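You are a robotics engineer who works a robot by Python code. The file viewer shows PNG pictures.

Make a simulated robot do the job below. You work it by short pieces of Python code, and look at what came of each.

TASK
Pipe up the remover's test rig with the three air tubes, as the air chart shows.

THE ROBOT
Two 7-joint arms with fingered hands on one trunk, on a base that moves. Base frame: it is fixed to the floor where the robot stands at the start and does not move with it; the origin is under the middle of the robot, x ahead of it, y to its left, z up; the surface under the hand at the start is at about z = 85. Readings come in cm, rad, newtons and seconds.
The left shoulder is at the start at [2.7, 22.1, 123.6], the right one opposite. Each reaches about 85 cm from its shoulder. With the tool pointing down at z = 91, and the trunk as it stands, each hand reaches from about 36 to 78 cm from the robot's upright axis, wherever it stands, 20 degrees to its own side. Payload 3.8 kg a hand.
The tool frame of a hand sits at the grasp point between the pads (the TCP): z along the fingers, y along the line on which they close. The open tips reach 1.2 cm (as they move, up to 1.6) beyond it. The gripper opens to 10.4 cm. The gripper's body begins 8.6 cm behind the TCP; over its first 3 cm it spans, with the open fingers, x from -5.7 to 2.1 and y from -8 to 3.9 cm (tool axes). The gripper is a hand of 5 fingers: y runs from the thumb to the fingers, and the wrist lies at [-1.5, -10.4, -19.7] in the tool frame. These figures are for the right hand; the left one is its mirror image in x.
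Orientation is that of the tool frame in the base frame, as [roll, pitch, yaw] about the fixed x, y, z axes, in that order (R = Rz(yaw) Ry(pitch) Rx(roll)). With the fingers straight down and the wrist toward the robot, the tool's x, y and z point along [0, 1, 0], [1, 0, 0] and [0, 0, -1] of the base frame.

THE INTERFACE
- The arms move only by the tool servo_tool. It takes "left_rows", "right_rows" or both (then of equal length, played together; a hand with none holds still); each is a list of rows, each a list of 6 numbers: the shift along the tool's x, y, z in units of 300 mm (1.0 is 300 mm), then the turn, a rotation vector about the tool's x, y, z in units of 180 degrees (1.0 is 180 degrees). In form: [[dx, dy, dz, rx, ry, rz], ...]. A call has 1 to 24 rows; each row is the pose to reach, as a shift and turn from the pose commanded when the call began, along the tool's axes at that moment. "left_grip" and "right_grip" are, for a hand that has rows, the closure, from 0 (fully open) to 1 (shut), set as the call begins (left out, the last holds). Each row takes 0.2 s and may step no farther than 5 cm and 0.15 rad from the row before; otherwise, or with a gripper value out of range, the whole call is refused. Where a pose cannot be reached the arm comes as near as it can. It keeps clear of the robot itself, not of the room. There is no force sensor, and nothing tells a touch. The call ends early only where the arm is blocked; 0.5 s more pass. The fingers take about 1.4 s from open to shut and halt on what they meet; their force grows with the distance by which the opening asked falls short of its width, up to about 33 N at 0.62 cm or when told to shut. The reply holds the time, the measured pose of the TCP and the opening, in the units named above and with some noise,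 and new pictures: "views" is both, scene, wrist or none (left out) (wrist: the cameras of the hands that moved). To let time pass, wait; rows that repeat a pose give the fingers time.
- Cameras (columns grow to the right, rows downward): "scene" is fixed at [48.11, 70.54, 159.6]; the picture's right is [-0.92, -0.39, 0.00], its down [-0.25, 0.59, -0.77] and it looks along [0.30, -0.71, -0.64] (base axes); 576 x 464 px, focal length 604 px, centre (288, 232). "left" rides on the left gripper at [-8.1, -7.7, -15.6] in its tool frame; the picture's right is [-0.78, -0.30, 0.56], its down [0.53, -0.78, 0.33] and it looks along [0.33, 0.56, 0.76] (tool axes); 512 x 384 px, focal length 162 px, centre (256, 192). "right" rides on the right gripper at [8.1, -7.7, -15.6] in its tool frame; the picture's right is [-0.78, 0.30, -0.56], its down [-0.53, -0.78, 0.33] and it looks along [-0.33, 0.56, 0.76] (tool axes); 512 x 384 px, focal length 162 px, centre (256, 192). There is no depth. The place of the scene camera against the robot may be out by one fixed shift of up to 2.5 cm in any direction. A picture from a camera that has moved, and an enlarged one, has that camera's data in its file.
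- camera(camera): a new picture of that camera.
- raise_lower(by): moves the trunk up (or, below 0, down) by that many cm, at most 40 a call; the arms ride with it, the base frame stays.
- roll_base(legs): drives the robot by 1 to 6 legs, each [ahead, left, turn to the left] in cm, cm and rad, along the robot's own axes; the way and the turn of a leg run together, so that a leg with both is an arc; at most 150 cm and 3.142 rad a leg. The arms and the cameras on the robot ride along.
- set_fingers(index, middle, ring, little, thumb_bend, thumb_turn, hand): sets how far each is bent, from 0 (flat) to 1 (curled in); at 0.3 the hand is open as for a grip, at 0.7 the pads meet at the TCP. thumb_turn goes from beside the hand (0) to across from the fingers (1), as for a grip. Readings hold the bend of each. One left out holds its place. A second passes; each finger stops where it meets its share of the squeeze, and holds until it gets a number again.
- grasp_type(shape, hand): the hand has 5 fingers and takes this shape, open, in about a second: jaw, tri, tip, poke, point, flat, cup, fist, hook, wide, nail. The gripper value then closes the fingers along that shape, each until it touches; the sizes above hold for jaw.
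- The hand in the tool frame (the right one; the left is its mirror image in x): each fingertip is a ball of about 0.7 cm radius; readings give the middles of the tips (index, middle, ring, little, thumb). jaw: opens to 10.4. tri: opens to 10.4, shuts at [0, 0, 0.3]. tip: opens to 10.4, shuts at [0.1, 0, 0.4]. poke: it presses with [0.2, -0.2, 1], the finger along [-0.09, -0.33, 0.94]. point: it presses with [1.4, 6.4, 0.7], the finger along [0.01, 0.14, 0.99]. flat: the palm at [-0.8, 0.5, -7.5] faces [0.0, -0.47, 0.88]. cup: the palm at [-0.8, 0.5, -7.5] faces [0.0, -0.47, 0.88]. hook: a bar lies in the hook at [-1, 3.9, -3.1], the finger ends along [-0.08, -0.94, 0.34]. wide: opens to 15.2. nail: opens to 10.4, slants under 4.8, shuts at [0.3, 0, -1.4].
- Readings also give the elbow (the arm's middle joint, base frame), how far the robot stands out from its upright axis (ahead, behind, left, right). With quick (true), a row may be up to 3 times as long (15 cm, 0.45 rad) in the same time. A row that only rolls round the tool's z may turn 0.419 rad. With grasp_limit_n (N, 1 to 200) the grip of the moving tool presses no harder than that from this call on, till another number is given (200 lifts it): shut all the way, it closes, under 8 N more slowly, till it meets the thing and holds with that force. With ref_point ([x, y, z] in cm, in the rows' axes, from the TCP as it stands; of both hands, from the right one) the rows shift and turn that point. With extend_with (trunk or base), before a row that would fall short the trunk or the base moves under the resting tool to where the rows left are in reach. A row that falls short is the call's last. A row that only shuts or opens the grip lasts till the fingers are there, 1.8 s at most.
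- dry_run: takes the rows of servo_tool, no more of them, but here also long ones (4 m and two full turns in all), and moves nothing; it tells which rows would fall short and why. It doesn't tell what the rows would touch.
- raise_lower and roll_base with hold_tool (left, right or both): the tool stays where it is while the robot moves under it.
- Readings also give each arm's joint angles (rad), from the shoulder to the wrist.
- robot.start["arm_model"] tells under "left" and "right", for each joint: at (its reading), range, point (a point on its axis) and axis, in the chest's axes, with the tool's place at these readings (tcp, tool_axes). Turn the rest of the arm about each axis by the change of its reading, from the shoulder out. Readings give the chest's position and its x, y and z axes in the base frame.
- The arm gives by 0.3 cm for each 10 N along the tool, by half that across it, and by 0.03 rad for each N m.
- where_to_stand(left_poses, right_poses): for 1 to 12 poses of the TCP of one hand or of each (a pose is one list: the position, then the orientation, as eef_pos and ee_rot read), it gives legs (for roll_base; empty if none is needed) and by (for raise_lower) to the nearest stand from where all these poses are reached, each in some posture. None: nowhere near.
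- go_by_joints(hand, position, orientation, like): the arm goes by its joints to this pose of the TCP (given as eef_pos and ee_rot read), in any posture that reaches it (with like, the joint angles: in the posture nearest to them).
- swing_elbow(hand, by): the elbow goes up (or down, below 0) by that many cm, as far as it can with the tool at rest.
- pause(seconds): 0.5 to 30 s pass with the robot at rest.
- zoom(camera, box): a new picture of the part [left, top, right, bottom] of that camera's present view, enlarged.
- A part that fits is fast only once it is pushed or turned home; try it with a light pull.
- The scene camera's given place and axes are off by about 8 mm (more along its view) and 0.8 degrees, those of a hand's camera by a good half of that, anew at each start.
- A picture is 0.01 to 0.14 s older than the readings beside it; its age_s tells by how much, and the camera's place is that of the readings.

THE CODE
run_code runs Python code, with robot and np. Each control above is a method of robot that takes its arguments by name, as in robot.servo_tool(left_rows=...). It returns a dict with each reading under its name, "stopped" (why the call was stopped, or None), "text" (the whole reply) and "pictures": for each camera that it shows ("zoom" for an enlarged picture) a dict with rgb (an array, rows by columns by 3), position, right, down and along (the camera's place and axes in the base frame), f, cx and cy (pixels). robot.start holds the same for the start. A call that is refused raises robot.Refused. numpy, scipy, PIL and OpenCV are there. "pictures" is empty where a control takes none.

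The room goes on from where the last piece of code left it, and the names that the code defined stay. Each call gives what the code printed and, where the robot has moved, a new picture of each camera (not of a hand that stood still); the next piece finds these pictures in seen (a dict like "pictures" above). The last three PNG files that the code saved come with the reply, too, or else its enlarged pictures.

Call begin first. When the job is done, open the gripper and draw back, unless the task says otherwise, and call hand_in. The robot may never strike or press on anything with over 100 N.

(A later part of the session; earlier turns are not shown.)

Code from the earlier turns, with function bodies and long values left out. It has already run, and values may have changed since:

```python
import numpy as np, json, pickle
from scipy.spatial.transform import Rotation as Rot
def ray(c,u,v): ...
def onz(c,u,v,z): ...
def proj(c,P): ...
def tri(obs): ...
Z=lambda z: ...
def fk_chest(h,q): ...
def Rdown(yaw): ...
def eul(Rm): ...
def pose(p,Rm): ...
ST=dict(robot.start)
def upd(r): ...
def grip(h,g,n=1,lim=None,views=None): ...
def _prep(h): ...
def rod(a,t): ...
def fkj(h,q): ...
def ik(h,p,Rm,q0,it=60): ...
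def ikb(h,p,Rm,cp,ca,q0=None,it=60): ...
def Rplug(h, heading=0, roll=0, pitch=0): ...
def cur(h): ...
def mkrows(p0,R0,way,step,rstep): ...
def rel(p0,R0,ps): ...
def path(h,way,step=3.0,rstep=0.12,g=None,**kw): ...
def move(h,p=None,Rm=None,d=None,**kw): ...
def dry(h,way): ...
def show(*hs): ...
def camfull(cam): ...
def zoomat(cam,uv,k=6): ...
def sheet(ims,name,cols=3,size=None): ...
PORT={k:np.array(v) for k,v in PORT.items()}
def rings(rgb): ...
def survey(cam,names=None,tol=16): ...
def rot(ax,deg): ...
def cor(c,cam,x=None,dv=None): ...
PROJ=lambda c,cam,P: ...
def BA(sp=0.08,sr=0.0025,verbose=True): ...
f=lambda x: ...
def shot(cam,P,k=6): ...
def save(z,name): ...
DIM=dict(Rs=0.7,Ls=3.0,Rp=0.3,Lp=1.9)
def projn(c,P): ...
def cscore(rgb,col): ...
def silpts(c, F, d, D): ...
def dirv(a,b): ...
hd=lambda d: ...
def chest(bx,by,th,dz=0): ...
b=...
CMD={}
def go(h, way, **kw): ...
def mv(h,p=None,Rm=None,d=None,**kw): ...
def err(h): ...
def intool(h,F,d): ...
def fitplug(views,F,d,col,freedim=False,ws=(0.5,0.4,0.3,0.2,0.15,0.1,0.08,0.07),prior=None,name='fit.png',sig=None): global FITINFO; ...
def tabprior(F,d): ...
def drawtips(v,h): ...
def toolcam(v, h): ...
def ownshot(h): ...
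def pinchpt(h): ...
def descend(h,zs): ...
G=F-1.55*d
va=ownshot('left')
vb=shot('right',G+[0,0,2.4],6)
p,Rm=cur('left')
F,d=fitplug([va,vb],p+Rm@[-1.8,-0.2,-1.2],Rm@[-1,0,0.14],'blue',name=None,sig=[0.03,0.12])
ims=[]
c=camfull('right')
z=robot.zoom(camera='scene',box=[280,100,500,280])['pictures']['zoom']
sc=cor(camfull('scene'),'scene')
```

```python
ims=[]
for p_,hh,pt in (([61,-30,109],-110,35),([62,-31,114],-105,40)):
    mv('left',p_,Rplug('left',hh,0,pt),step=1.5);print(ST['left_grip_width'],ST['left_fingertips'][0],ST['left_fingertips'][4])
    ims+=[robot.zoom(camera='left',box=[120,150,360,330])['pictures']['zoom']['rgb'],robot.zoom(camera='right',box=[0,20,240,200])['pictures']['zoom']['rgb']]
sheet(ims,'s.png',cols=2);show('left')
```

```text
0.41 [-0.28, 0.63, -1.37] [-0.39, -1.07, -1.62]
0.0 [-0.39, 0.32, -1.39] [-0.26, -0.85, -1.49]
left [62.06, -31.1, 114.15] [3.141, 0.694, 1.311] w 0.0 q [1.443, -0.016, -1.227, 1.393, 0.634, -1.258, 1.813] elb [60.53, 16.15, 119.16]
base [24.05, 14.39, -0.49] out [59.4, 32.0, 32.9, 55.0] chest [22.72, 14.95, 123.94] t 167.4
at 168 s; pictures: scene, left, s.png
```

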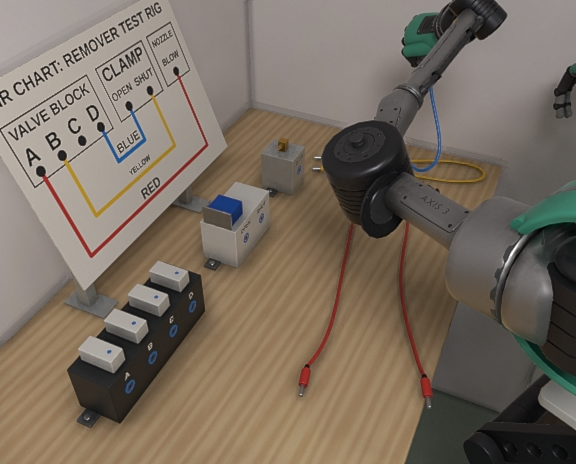

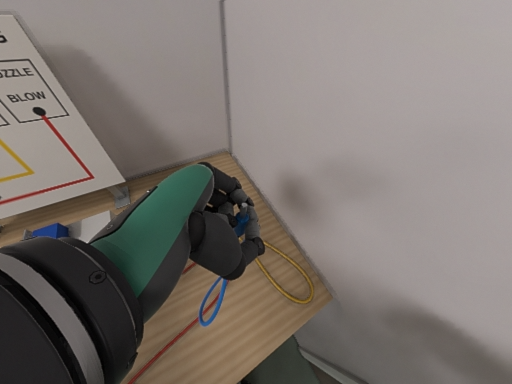

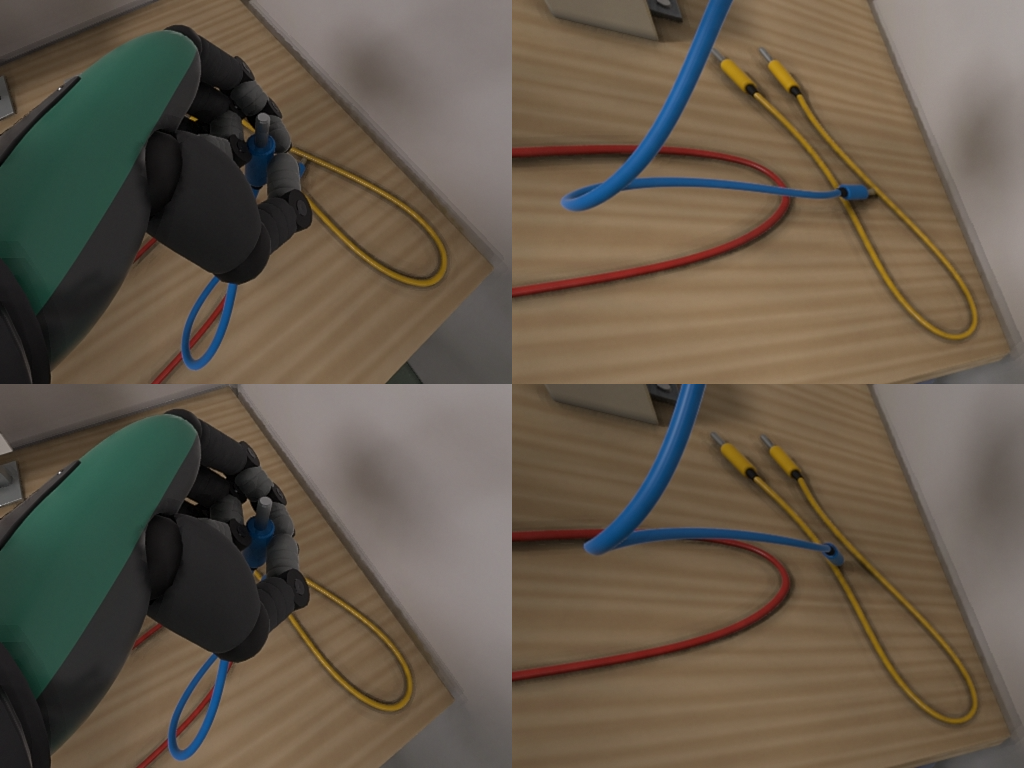

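```python
va=cor(robot.zoom(camera='left',box=[200,185,286,249])['pictures']['zoom'],'left')
p,Rm=cur('left')
vb=shot('scene',p,5);vc=shot('right',p+[0,0,-3],3)
sheet([drawtips(va,'left'),vb['rgb'],vc['rgb']],'s.png');print(ST['left_fingertips'],ST['left_bend'])
```

```text
[[-0.39, 0.32, -1.39], [0.89, -0.38, -5.62], [2.49, -0.5, -6.3], [3.73, -0.53, -6.77], [-0.26, -0.85, -1.49]] [0.76, 0.99, 1.0, 1.0, 0.5, 1.0]
at 168 s; pictures: s.png
```

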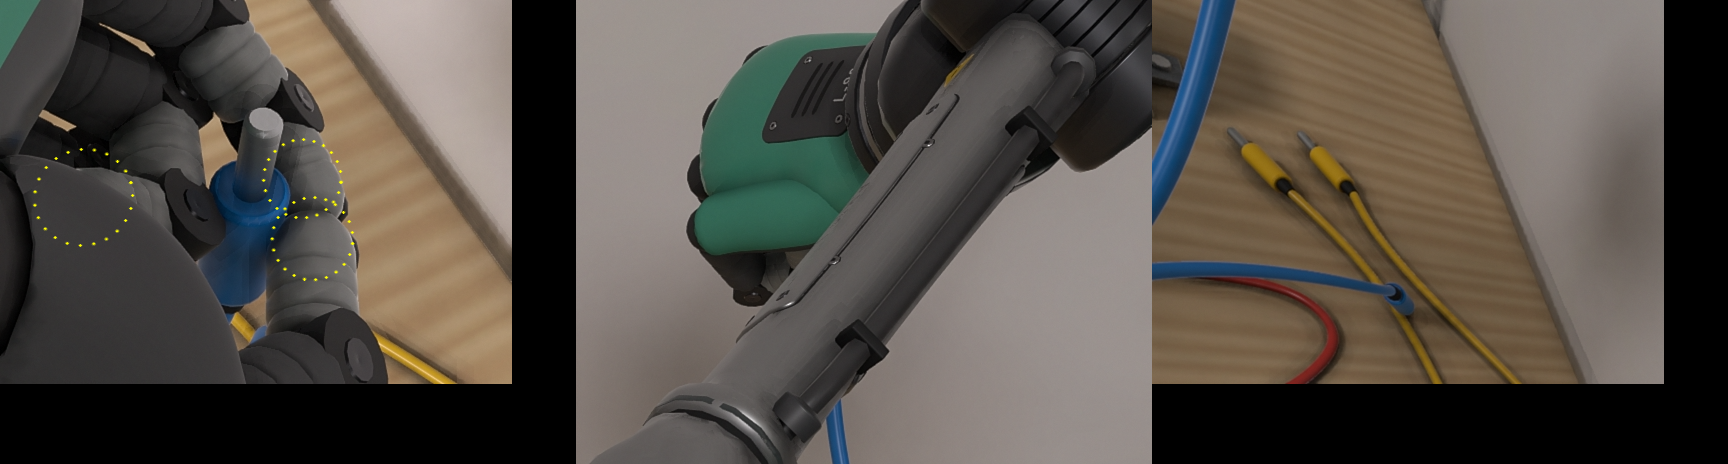

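```python
print(dry('left',[([64,-22,116],Rplug('left',-95,0,40)),([68,-8,116],Rplug('left',-60,0,40)),([72,6,116],Rplug('left',-20,0,40)),([76,12,100],Rplug('left',-20,0,30))]))
mv('left',[64,-22,116],Rplug('left',-95,0,40),step=1.0,rstep=0.05)
ims=[robot.zoom(camera='left',box=[120,150,360,330])['pictures']['zoom']['rgb'],robot.zoom(camera='right',box=[0,0,240,180])['pictures']['zoom']['rgb']]
sheet(ims,'s.png',cols=2);show('left')
```

```text
left hand would fall short: row 3, 4 (row 3: joint 6, 7 at its end (1 is at the shoulder); short by 6.8 cm and 0.332 rad; another posture of the arm reaches the last pose; with extend_with the robot looks for a place from which the rows are in reach)
left fingertips at the last pose, as now bent (base frame): [[75.7, 12.4, 101.2], [72.4, 13.0, 104.1], [70.7, 13.4, 104.0], [69.5, 13.8, 103.8], [75.2, 11.5, 101.2]]
left [63.8, -22.06, 115.94] [-3.133, 0.697, 1.492] w 0.0 q [1.422, 0.211, -1.182, 1.751, 0.607, -1.508, 1.986] elb [63.81, 22.37, 118.92]
base [24.04, 14.39, -0.49] out [56.5, 32.0, 32.9, 55.0] chest [22.73, 14.97, 123.95] t 170.3
at 170 s; pictures: scene, left, s.png
```

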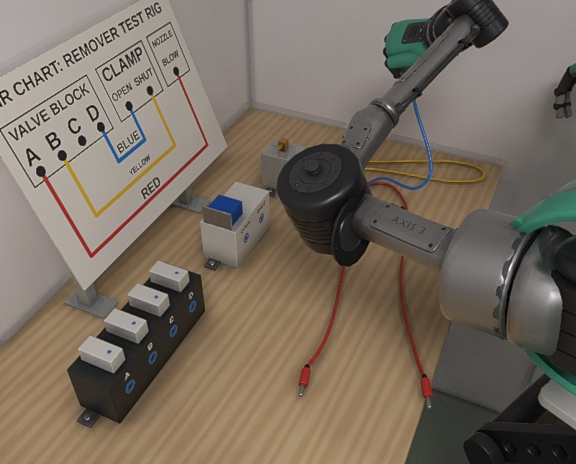

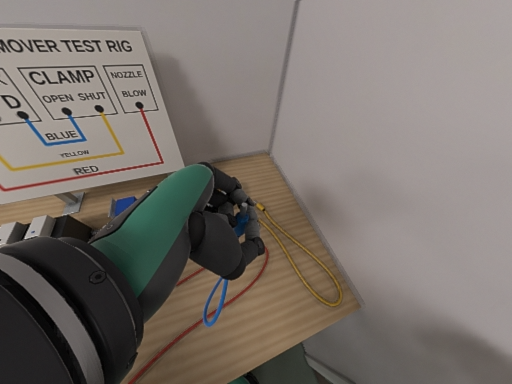

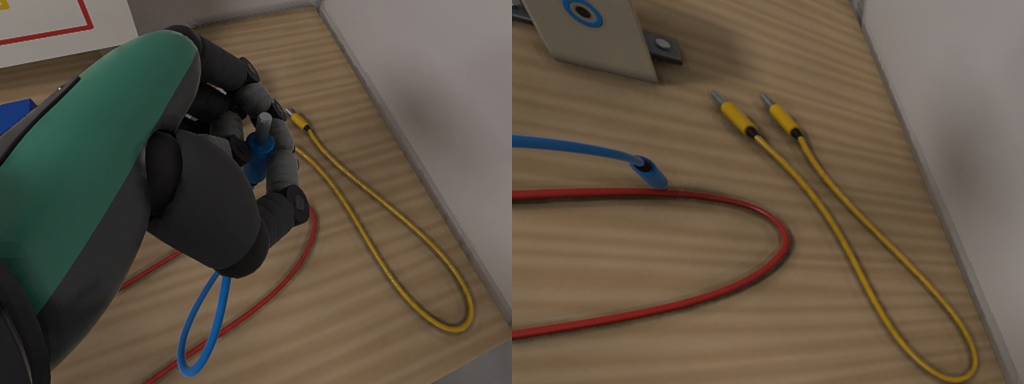

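```python
mv('left',[60.5,-14,117],Rplug('left',-88,0,40),step=1.0,rstep=0.05)
for k in range(2):
    r=upd(robot.roll_base(legs=[[0,0,0.245]]))
CMD['left']=None;CMD['right']=None
upd(robot.pause(seconds=1));show()
z=robot.zoom(camera='scene',box=[200,100,500,340])
```

```text
left [69.55, 6.51, 116.84] [3.136, 0.7, 2.097] w 0.0 q [1.401, 0.335, -1.154, 2.091, 0.604, -1.782, 2.171] elb [54.5, 43.67, 118.36]
right [58.63, -22.6, 105.07] [-3.137, -0.007, 1.174] w 3.01 q [0.595, 2.173, -0.672, 2.508, 1.164, -0.843, 1.318] elb [20.8, -32.9, 137.73]
base [24.14, 14.55, 0.001] out [49.3, 36.9, 35.8, 55.0] chest [22.59, 14.36, 123.89] t 177.2
at 177 s; pictures: scene, right, left, 413_zoom.png
```

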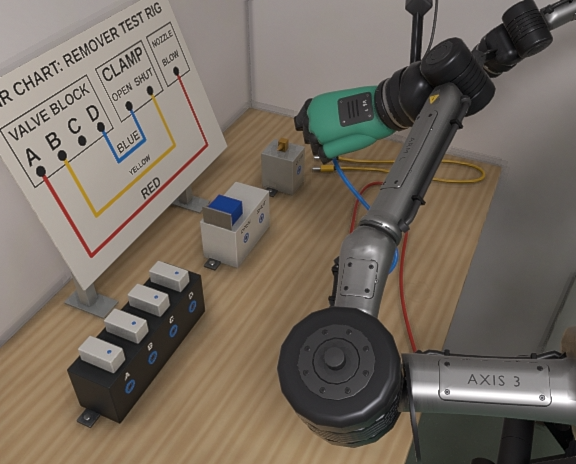

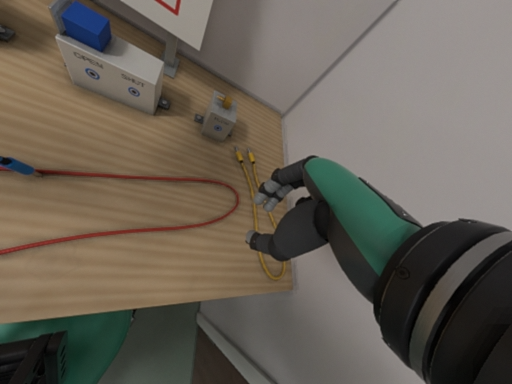

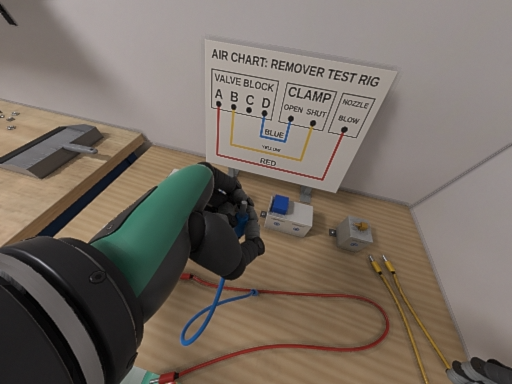

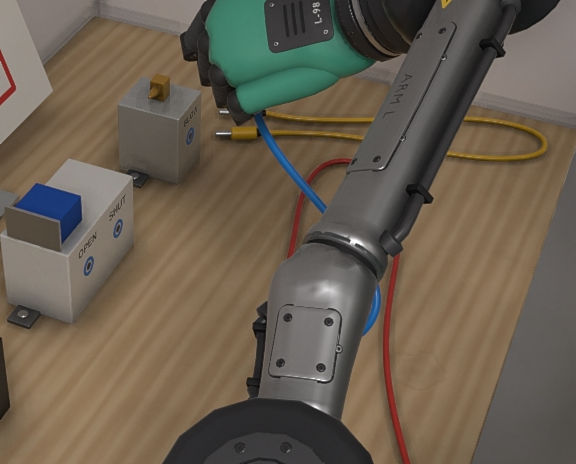

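```python
cl=cor(camfull('left'),'left');cr=cor(camfull('right'),'right')
print(tri([(cl,254,293),(cr,17,166)]),tri([(cl,265,293),(cr,42,175)]))
print(dry('left',[([75,8,116],Rplug('left',-45,0,40)),([76,12,106],Rplug('left',-35,0,30)),([76,15,96],Rplug('left',-25,0,10))]))
go('left',[([75,8,116],Rplug('left',-45,0,40)),([76,12,106],Rplug('left',-35,0,30))],step=1.0,rstep=0.05)
show('left')
```

```text
(array([65.944,  3.981, 88.068]), [0.14, 0.14]) (array([66.021,  1.59 , 87.612]), [0.49, 0.49])
every row is in reach
left fingertips at the last pose, as now bent (base frame): [[76.3, 15.4, 97.7], [74.1, 15.7, 101.6], [72.5, 16.3, 102.0], [71.3, 16.7, 102.3], [75.6, 14.5, 97.7]]
left [75.86, 12.24, 106.26] [-3.14, 0.517, 2.531] w 0.0 q [1.321, 0.269, -1.302, 1.798, 0.482, -1.925, 2.337] elb [54.27, 41.67, 115.81]
base [24.14, 14.55, 0.001] out [54.4, 36.9, 34.9, 55.0] chest [22.65, 14.34, 123.77] t 181.7
at 182 s; pictures: scene, left
```

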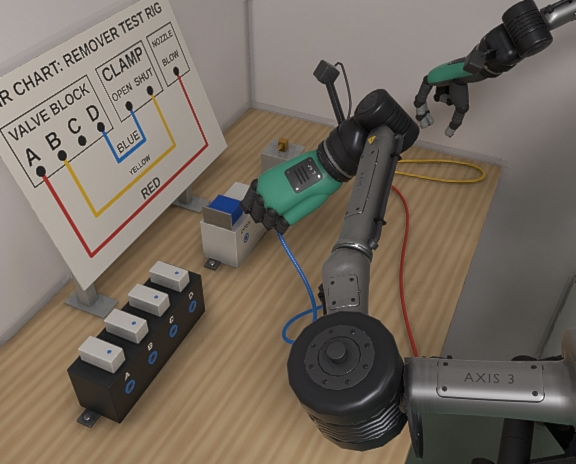

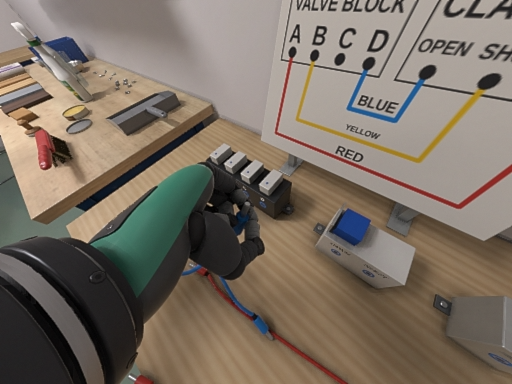

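```python
go('left',[([77,10,97],Rplug('left',-45,0,10))],step=1.0,rstep=0.05)
show('left')
z=robot.zoom(camera='left',box=[140,180,340,330]);z=robot.zoom(camera='scene',box=[200,200,440,400])
```

```text
left [76.88, 10.18, 97.22] [3.141, 0.173, 2.353] w 0.0 q [1.3, 0.115, -1.407, 1.452, 0.576, -1.808, 2.028] elb [54.59, 36.81, 114.65]
base [24.14, 14.55, 0.001] out [56.8, 36.9, 34.9, 55.0] chest [22.62, 14.41, 124.0] t 184.3
at 185 s; pictures: scene, left, 421_zoom.png, 422_zoom.png
```

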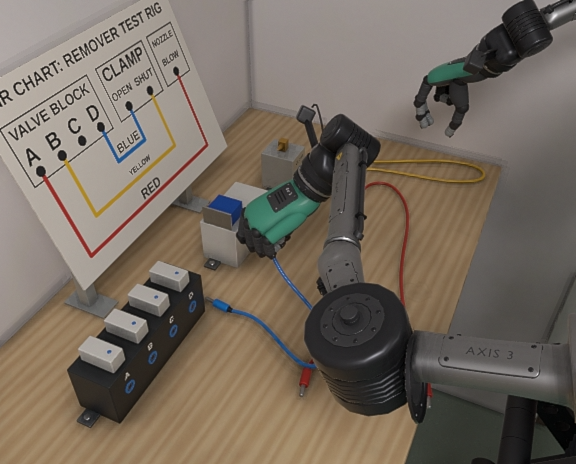

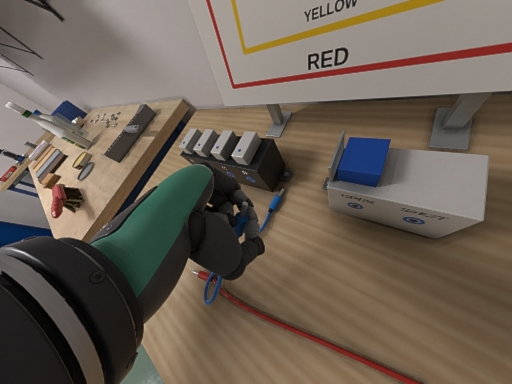

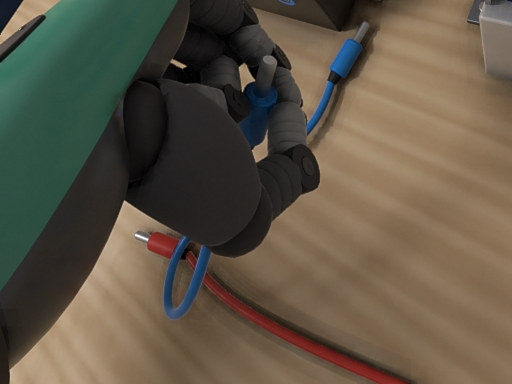

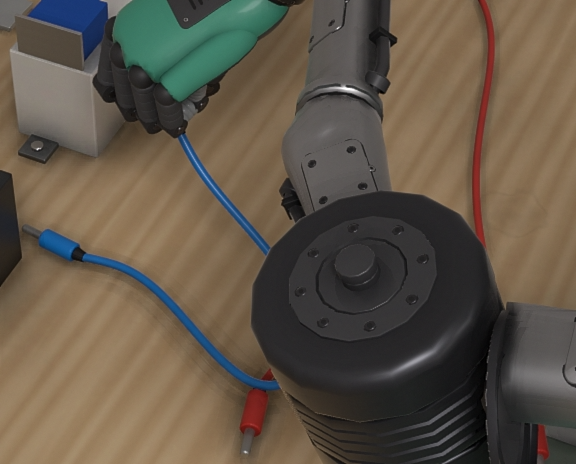

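```python
go('left',[([75,5,92],Rplug('left',-45,0,-5)),([74,3,88.3],Rplug('left',-45,0,-15))],step=1.0,rstep=0.05)
a=robot.zoom(camera='left',box=[180,160,320,265])['pictures']['zoom']
grip('left',0.72);grip('left',0.72,n=2)
b=robot.zoom(camera='left',box=[180,160,320,265])['pictures']['zoom']
sheet([a['rgb'],b['rgb']],'s.png');show('left')
```

```text
Traceback (most recent call last):
  File "code46", line 2, in <module>
    go('left',[([75,5,92],Rplug('left',-45,0,-5)),([74,3,88.3],Rplug('left',-45,0,-15))],step=1.0,rstep=0.05)
    ~~^^^^^^^^^^^^^^^^^^^^^^^^^^^^^^^^^^^^^^^^^^^^^^^^^^^^^^^^^^^^^^^^^^^^^^^^^^^^^^^^^^^^^^^^^^^^^^^^^^^^^^^
  File "code24", line 15, in go
    CMD[h]=None;raise RuntimeError('fell short %.2f %.3f: '%(err,er)+str(r.get('stopped'))+' '.join(l for l in r['text'].split('\n') if 'reach' in l))
                ^^^^^^^^^^^^^^^^^^^^^^^^^^^^^^^^^^^^^^^^^^^^^^^^^^^^^^^^^^^^^^^^^^^^^^^^^^^^^^^^^^^^^^^^^^^^^^^^^^^^^^^^^^^^^^^^^^^^^^^^^^^^^^^^^^^^^^
RuntimeError: fell short 2.16 0.069: Noneleft hand out of reach, approached as far as the arm can: row 12 (row 12: joint 2 at its end (1 is at the shoulder); short by 0.9 cm and 0.035 rad)
at 191 s; pictures: scene, left
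```

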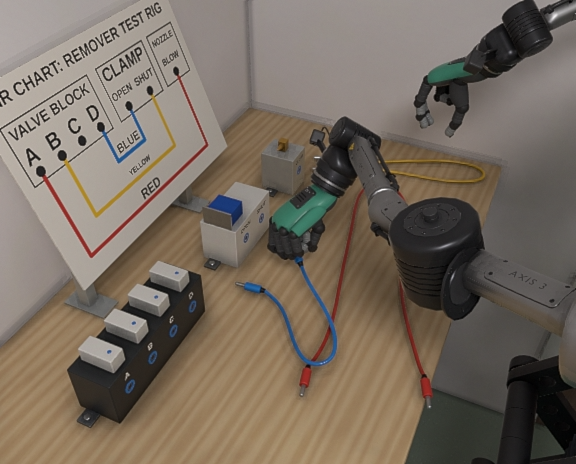

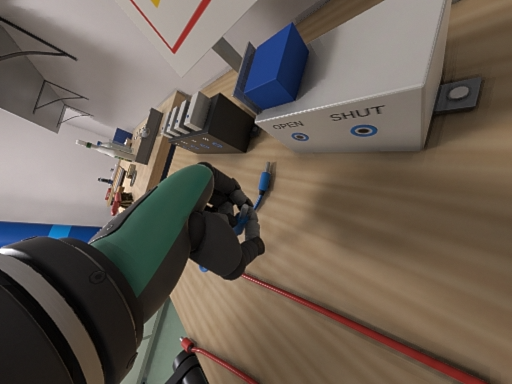

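```python
show('left')
mv('left',[74,4,87.8],Rplug('left',-50,0,0),step=1.0,rstep=0.05)
a=robot.zoom(camera='left',box=[180,160,320,265])['pictures']['zoom']
grip('left',0.7);grip('left',0.7,n=3)
b=robot.zoom(camera='left',box=[180,160,320,265])['pictures']['zoom']
sheet([a['rgb'],b['rgb']],'s.png');show('left')
```

```text
left [74.37, 4.05, 90.15] [3.139, -0.193, 2.356] w 0.0 q [1.3, -0.41, -1.553, 0.649, 0.695, -1.775, 1.784] elb [50.76, 21.89, 115.4]
base [24.14, 14.55, 0.001] out [55.7, 36.9, 34.9, 55.0] chest [22.6, 14.37, 123.81] t 191.1
left [73.98, 4.16, 87.64] [-3.139, -0.003, 2.268] w 3.2 q [1.248, -0.178, -1.6, 1.058, 0.634, -1.682, 1.976] elb [52.69, 28.8, 113.38]
base [24.14, 14.55, 0.001] out [55.6, 36.9, 34.9, 55.0] chest [22.48, 14.37, 123.88] t 194.4
at 194 s; pictures: scene, left, s.png
```

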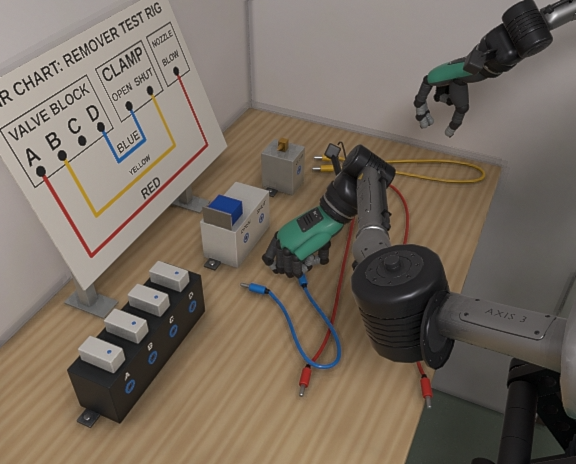

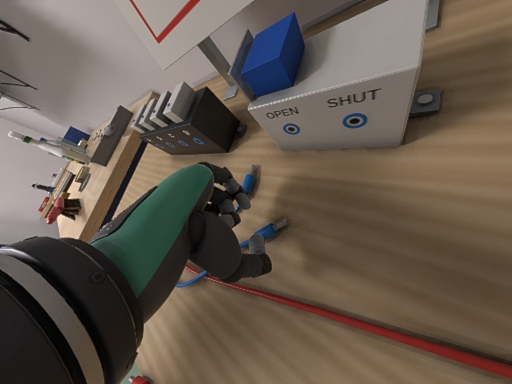

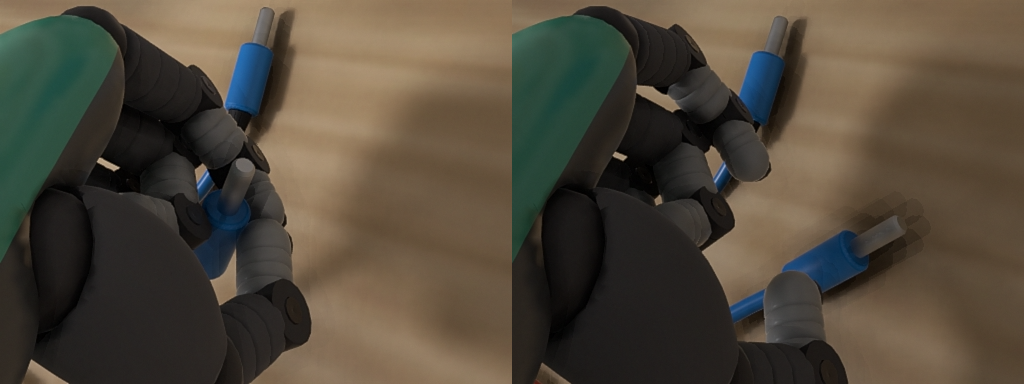

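```python
go('left',[([73,8,96],Rplug('left',-50,0,10)),([72,24,98],Rplug('left',-30,0,15))])
tc=toolcam(ownshot('left'),'left')
for uv in ((68,157),(55,172)):
    p_,d_=ray(tc,*uv);print(p_+d_*(0.15-p_[0])/d_[0])
go('right',[([68,-18,100],Rdown(85))]);show()
upd(robot.swing_elbow(hand='right',by=-15));show('right')
```

```text
[ 0.15   0.279 -3.467]
[ 0.15  -0.12  -3.926]
left [71.94, 24.13, 97.84] [-3.138, 0.262, 2.621] w 3.2 q [1.265, 0.564, -1.407, 1.953, 0.635, -1.944, 2.337] elb [50.96, 49.87, 115.09]
right [68.03, -18.23, 99.84] [3.14, 0.006, 1.489] w 3.01 q [0.307, 1.51, -0.36, 2.22, 0.965, -1.075, 0.892] elb [29.89, -36.82, 121.71]
base [24.14, 14.55, 0.001] out [51.2, 36.9, 41.4, 58.1] chest [22.51, 14.42, 123.92] t 198.3
right [68.03, -18.14, 99.97] [3.14, 0.002, 1.487] w 3.01 q [0.082, 0.935, 0.086, 2.222, 0.738, -1.47, 0.539] elb [29.73, -31.24, 106.83]
base [24.14, 14.55, 0.001] out [51.2, 36.9, 41.3, 53.7] chest [22.66, 14.53, 123.97] t 199.9
at 200 s; pictures: scene, right, left, 433_zoom.png
```

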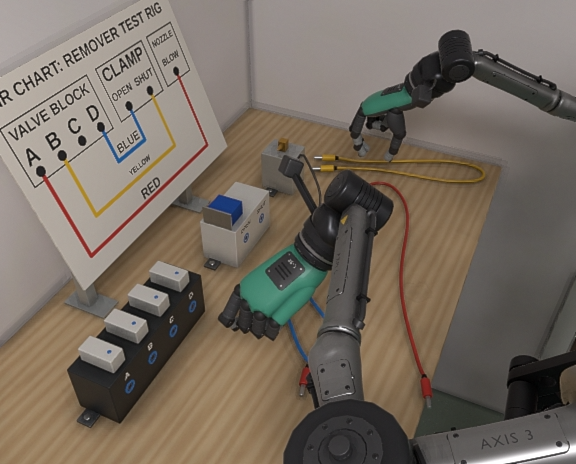

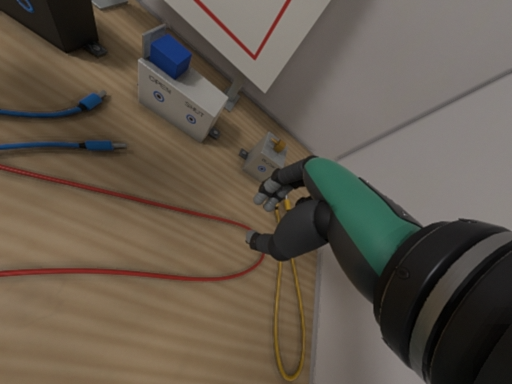

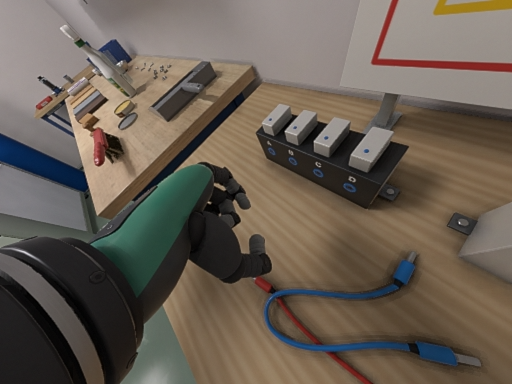

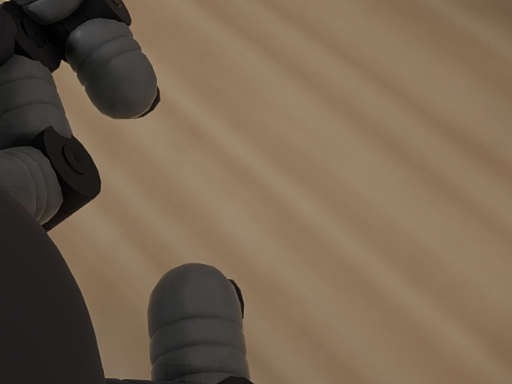

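```python
cl=cor(camfull('left'),'left')
def clickplug(c,uvF,uvB,z=85.9):
    a=onz(c,*uvF,z+0.15);b=onz(c,*uvB,z-0.2);d=a-b;d/=np.linalg.norm(d);return a,d
F0,d0=clickplug(cl,(408,263),(399,282));print(F0,hd(d0))
vs=[shot('left',F0,4),shot('right',F0,6)]
Fb1,db1=fitplug(vs,F0,d0,'blue',prior=tabprior);print(Fb1,hd(db1),FITINFO['off'])
F0,d0=clickplug(cl,(454,356),(419,350));
Fb2,db2=fitplug([shot('left',F0,4),shot('right',F0,6)],F0,d0,'blue',prior=tabprior,name='t.png');print(Fb2,hd(db2),FITINFO['off'])
HN=-1.9;NV=dirv(np.radians(HN),0)
G=Fb1-1.6*db1
for b in ((24,14.5,0,0),(24,8,0,0),(24,8,0,5),(27,8,0,5),(27,8,0,8),(27,10,-8,5)):
    cp,ca=chest(*b);out=[]
    for p,Rm in ((G-[0,0,1.4],Rplug('left',hd(db1)[0],0,20)),(PORT['D']-[1.6,0,1.4],Rplug('left',HN,0,10)),(PORT['D']-[1.6,0,1.4],Rplug('left',HN,0,0)),(PORT['D']-[1.6,0,1.4],Rplug('left',HN,15,0))):
        q,e,m,P=ikb('left',p,Rm,cp,ca);out.append('%.1f %.2f %.2f|'%(e,m,q[3]))
    print(b,*out)
```

```text
[80.601  8.96  86.05 ] (4.4, 7.3)
[80.819  8.756 85.65 ] (0.1, -0.5) [ 0.05 -0.05 -0.05 -0.08]
[74.272  2.559 86.097] (-53.8, 9.8) [ 0.11 -0.03 -0.04 -0.16]
(24, 14.5, 0, 0) 7.3 0.00 0.34| 0.0 0.22 0.60| 1.6 0.19 0.50| 0.0 0.30 0.55|
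(24, 8, 0, 0) 0.0 0.14 0.88| 0.0 0.16 0.91| 0.0 0.22 0.55| 0.0 0.30 0.82|
(24, 8, 0, 5) 0.0 0.11 0.65| 0.0 0.30 0.74| 0.5 0.19 0.27| 0.0 0.38 0.65|
(27, 8, 0, 5) 0.0 0.13 0.89| 0.0 0.20 0.99| 0.0 0.20 0.72| 0.0 0.29 0.95|
(27, 8, 0, 8) 0.0 0.12 0.74| 0.0 0.28 0.89| 0.0 0.30 0.56| 0.0 0.34 0.85|
(27, 10, -8, 5) 0.0 0.15 1.00| 0.0 0.17 1.15| 0.0 0.08 0.94| 0.0 0.23 1.13|
at 200 s; pictures: fit.png, t.png
```

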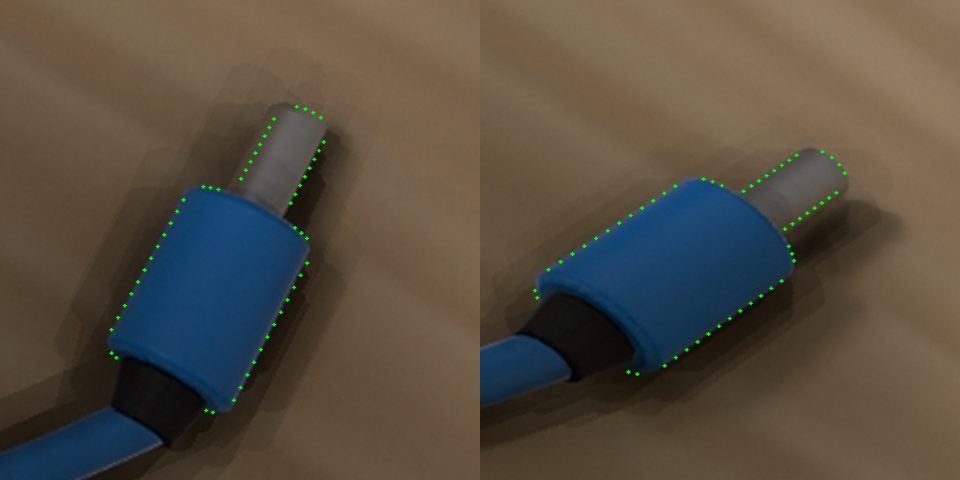

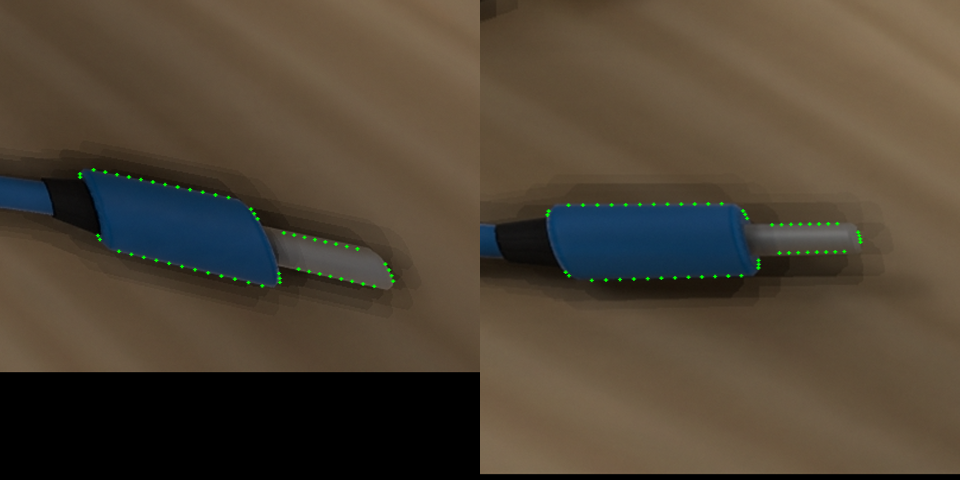

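```python
mv('right',[68,-8,100],Rdown(100));show('right')
r=upd(robot.roll_base(legs=[[3,-6.5,0]]));r=upd(robot.raise_lower(by=4));CMD['left']=CMD['right']=None;show()
```

```text
right [68.18, -8.08, 99.9] [-3.137, 0.009, 1.742] w 3.01 q [0.323, 0.85, -0.225, 2.26, 0.723, -1.513, 0.49] elb [34.26, -29.12, 105.43]
base [24.14, 14.55, 0.001] out [51.2, 36.9, 41.4, 51.5] chest [22.7, 14.58, 123.97] t 201.1
left [75.04, 17.69, 101.71] [-3.138, 0.26, 2.621] w 3.2 q [1.04, 0.508, -1.199, 1.922, 0.442, -2.009, 2.175] elb [51.93, 41.85, 114.72]
right [71.26, -14.55, 103.92] [-3.136, 0.004, 1.743] w 3.01 q [0.325, 0.855, -0.253, 2.231, 0.728, -1.496, 0.49] elb [37.22, -35.58, 109.66]
base [27.02, 7.85, -0.001] out [51.3, 38.8, 40.5, 51.6] chest [24.89, 7.94, 127.94] t 203.9
at 204 s; pictures: scene, right, left
```

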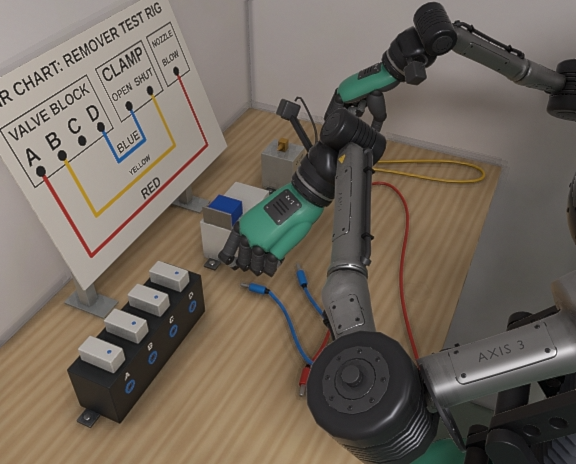

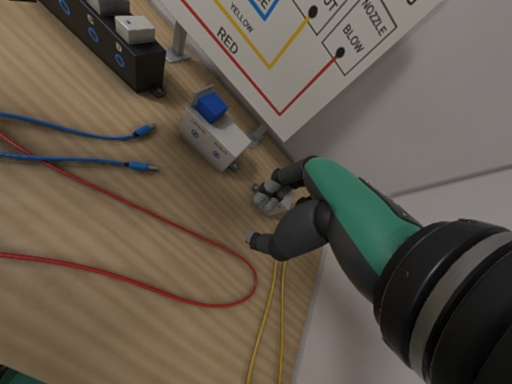

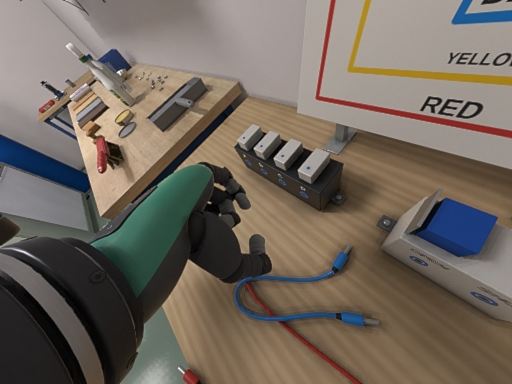

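```python
def sync(h,g=0.4):
    p,Rm=cur(h);p0,R0=CMD[h]
    CMD[h]=(p0+g*(p-p0),Rot.from_rotvec(g*Rot.from_matrix(Rm@R0.T).as_rotvec()).as_matrix()@R0)
def pinchoff(h): return np.array([-0.22 if h=='left' else 0.22,-0.05,-1.43])
def tcp_for(h,F,d,Rg,z,back=1.65):
    G=F-back*d;G=np.array([G[0],G[1],z]);return G-Rg@pinchoff(h)
def hover(h,F,d,col,pitch,others=('scene',),z=88.6,**kw):
    Rg=Rplug(h,hd(d)[0],0,pitch)
    mv(h,tcp_for(h,F,d,Rg,z+2.5),Rg,**kw);sync(h)
    mv(h,tcp_for(h,F,d,Rg,z),Rg,step=1.5);sync(h)
    vs=[shot(h,F,5)]+[shot(o,F,6) for o in others]
    F,d=fitplug(vs,F,d,col,prior=tabprior,sig=[0.06]+[0.2]*len(others));print(F,hd(d),FITINFO['off'],err(h))
    return F,d
grip('left',0.76)
print(dry('left',[(tcp_for('left',Fb1,db1,Rplug('left',0,0,17),91),Rplug('left',0,0,17)),(tcp_for('left',Fb1,db1,Rplug('left',0,0,17),85.7),Rplug('left',0,0,17))]))
Fb1,db1=hover('left',Fb1,db1,'blue',17,others=('right',));show('left');print(ST['left_fingertips'])
```

```text
every row is in reach
left fingertips at the last pose, as now bent (base frame): [[79.2, 10.8, 85.7], [77.2, 8.4, 88.5], [75.4, 8.1, 88.8], [74.2, 8.0, 89.2], [79.2, 6.8, 85.8]]
[80.653  8.752 85.655] (0.3, -0.5) [-0.04 -0.03  0.4   0.13] (array([-0.01, -0.06,  0.  ]), array([-0.   , -0.002,  0.003]))
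left [79.36, 8.7, 87.17] [-3.141, 0.3, -3.135] w 2.47 q [1.044, -0.098, -1.419, 0.92, 0.447, -1.829, 2.681] elb [53.62, 24.48, 112.83]
base [27.01, 7.85, -0.001] out [53.4, 38.8, 35.1, 51.6] chest [24.83, 7.92, 128.09] t 208.6
[[-0.05, 1.94, -1.42], [0.86, -0.39, -4.69], [2.54, -0.67, -5.51], [3.68, -0.84, -6.21], [-0.24, -2.08, -1.43]]
at 209 s; pictures: scene, left, fit.png
```

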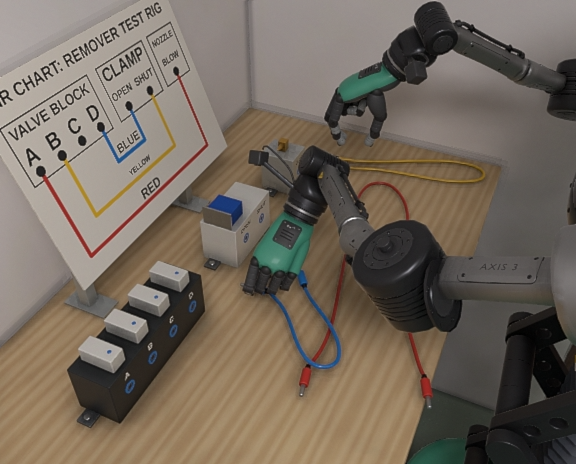

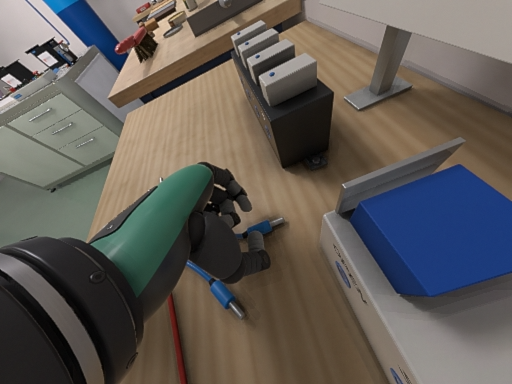

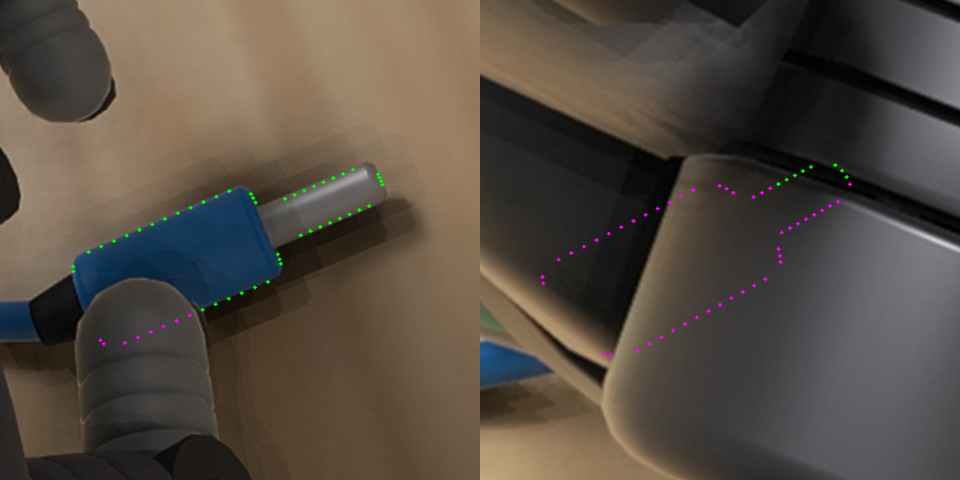

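```python
def pick(h,F,d,pitch,zt=85.72,back=1.65,force=14):
    Rg=Rplug(h,hd(d)[0],0,pitch)
    mv(h,tcp_for(h,F,d,Rg,86.6,back),Rg,step=1.0);sync(h)
    mv(h,tcp_for(h,F,d,Rg,zt,back),Rg,step=0.5);pm,Rm=cur(h);print('pinch',pm+Rm@pinchpt(h),err(h)[0])
    ims=[ownshot(h)['rgb']]
    grip(h,1.0,lim=6);print(ST[h+'_grip_width'],ST[h+'_fingertips'][0],ST[h+'_fingertips'][4]);ims.append(ownshot(h)['rgb'])
    grip(h,1.0,n=2,lim=force);print(ST[h+'_grip_width'],ST[h+'_fingertips'][0],ST[h+'_fingertips'][4]);ims.append(ownshot(h)['rgb'])
    return ims
ims=pick('left',Fb1,db1,17)
for k in range(2):
    mv('left',d=[-0.5,0,1.9],step=0.7);print(ST['left_grip_width'],ST['left_fingertips'][0],ST['left_fingertips'][4]);ims.append(ownshot('left')['rgb'])
upd(robot.pause(seconds=3));print(ST['left_grip_width'],ST['left_fingertips'][0],ST['left_fingertips'][4]);ims.append(ownshot('left')['rgb'])
sheet(ims,'s.png')
```

```text
pinch [79.043  8.578 85.813] [ 0.04 -0.12  0.09]
1.37 [-0.27, 1.22, -1.3] [-0.28, -1.5, -1.5]
0.96 [-0.25, 1.08, -1.43] [-0.32, -1.38, -1.68]
0.96 [-0.41, 1.1, -1.39] [-0.32, -1.38, -1.68]
0.96 [-0.41, 1.1, -1.39] [-0.32, -1.38, -1.68]
0.96 [-0.41, 1.1, -1.39] [-0.32, -1.38, -1.68]
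at 217 s; pictures: scene, left, s.png
```

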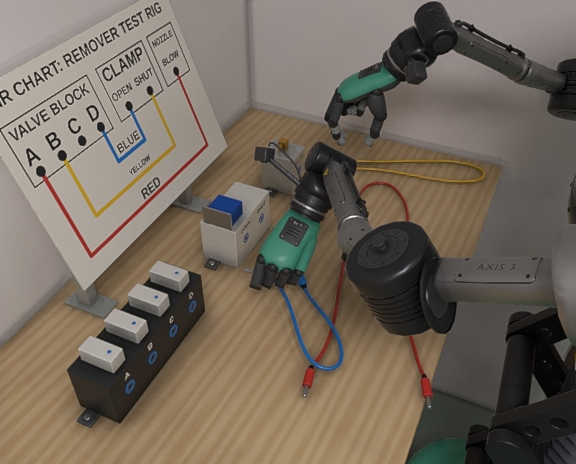

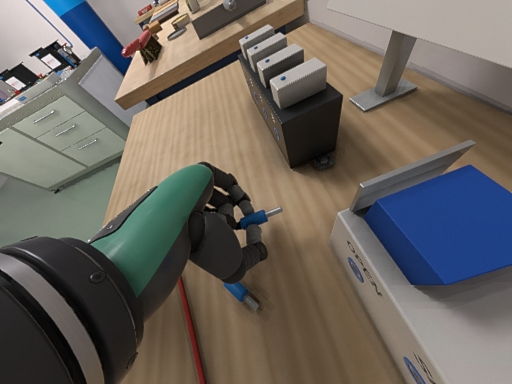

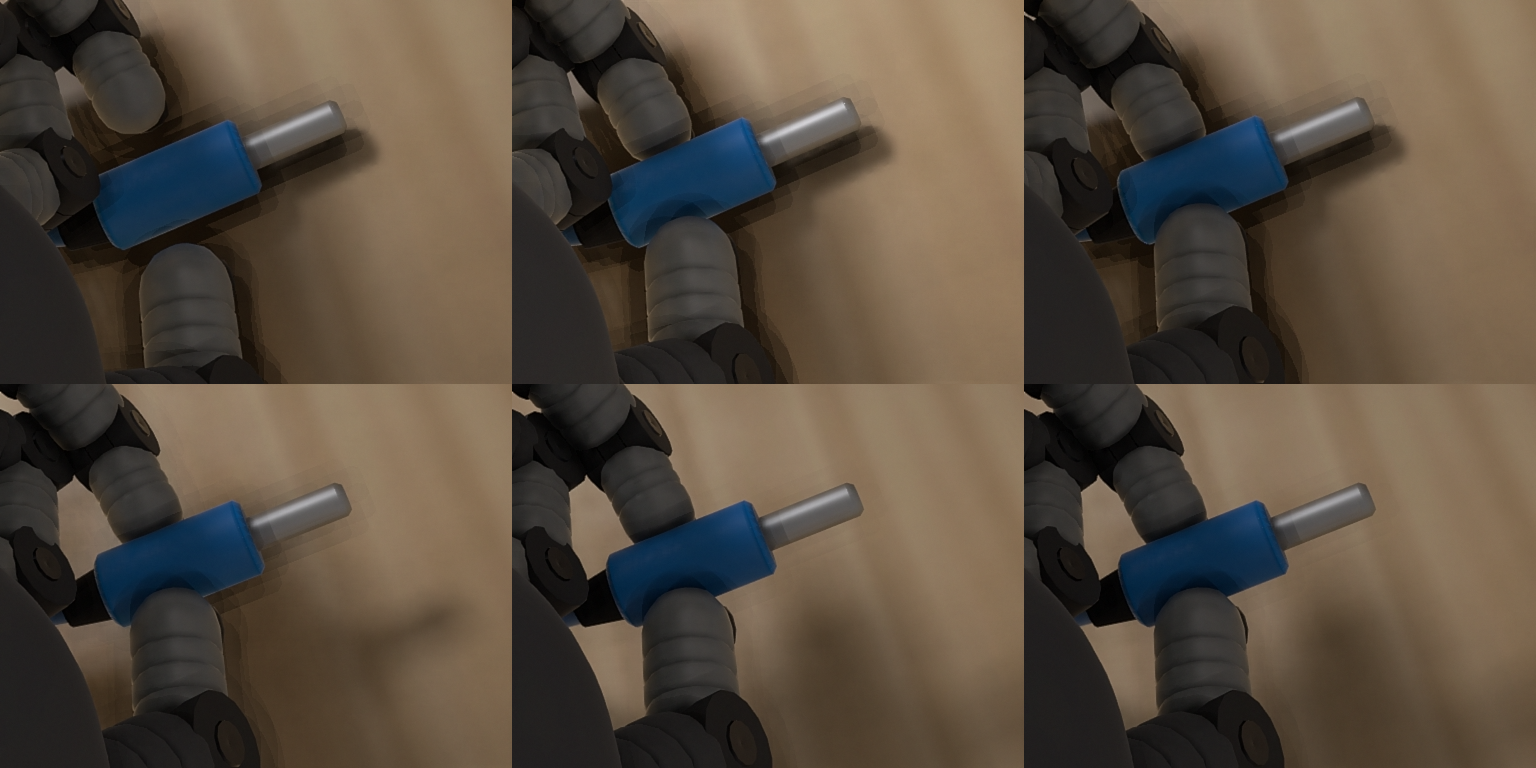

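```python
HELD={}
def ownfit(h,col,F0=None,d0=None,name=None):
    tc=toolcam(ownshot(h),h);s=-1 if h=='left' else 1
    if F0 is None: F0,d0=HELD[h]
    t=np.array(ST[h+'_fingertips']);pc=(t[0]+t[4])/2
    def pr(F,d):
        q=F+d*((pc-F)@d)-pc;return [q[1]/0.06,q[2]/0.15]
    return fitplug([tc],F0,d0,col,prior=pr,name=name)
HELD['left']=ownfit('left','blue',np.array([-1.85,-0.15,-0.95]),np.array([-np.cos(.29),0,np.sin(.29)]));print(HELD['left'])
def aim(h,port,gap,roll=0,dz=0,dy=0):
    # tool pose that puts the held pin's tip `gap` cm before the port, on its axis
    Ft,dt=HELD[h];R0=Rplug(h,HN,roll,0);a=R0@dt;ax=np.cross(a,NV)
    Rm=Rot.from_rotvec(ax/np.linalg.norm(ax)*np.arcsin(np.linalg.norm(ax))).as_matrix()@R0
    return PORT[port]+[0,dy,dz]-NV*(gap+DIM['Lp'])-Rm@Ft,Rm
mv('left',*aim('left','D',3.0),step=1.0,rstep=0.04);sync('left');print(err('left'));show('left')
P=PORT['D']-NV*2.5
va=shot('left',P,4);vb=shot('scene',P,6);vc=shot('right',P,6)
sheet([va['rgb'],vb['rgb'],vc['rgb']],'s.png')
```

```text
(array([-1.687, -0.102, -0.699]), array([-0.929, -0.008,  0.37 ]))
(array([-0.01, -0.05, -0.  ]), array([0.002, 0.   , 0.001]))
left [79.21, 19.56, 88.24] [3.139, 0.379, 3.117] w 0.96 q [1.047, 0.323, -1.477, 1.4, 0.463, -1.829, 2.742] elb [53.32, 36.76, 112.99]
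base [27.01, 7.85, -0.001] out [53.2, 38.8, 35.4, 51.6] chest [24.84, 8.17, 127.98] t 219.6
at 220 s; pictures: scene, left, s.png
```

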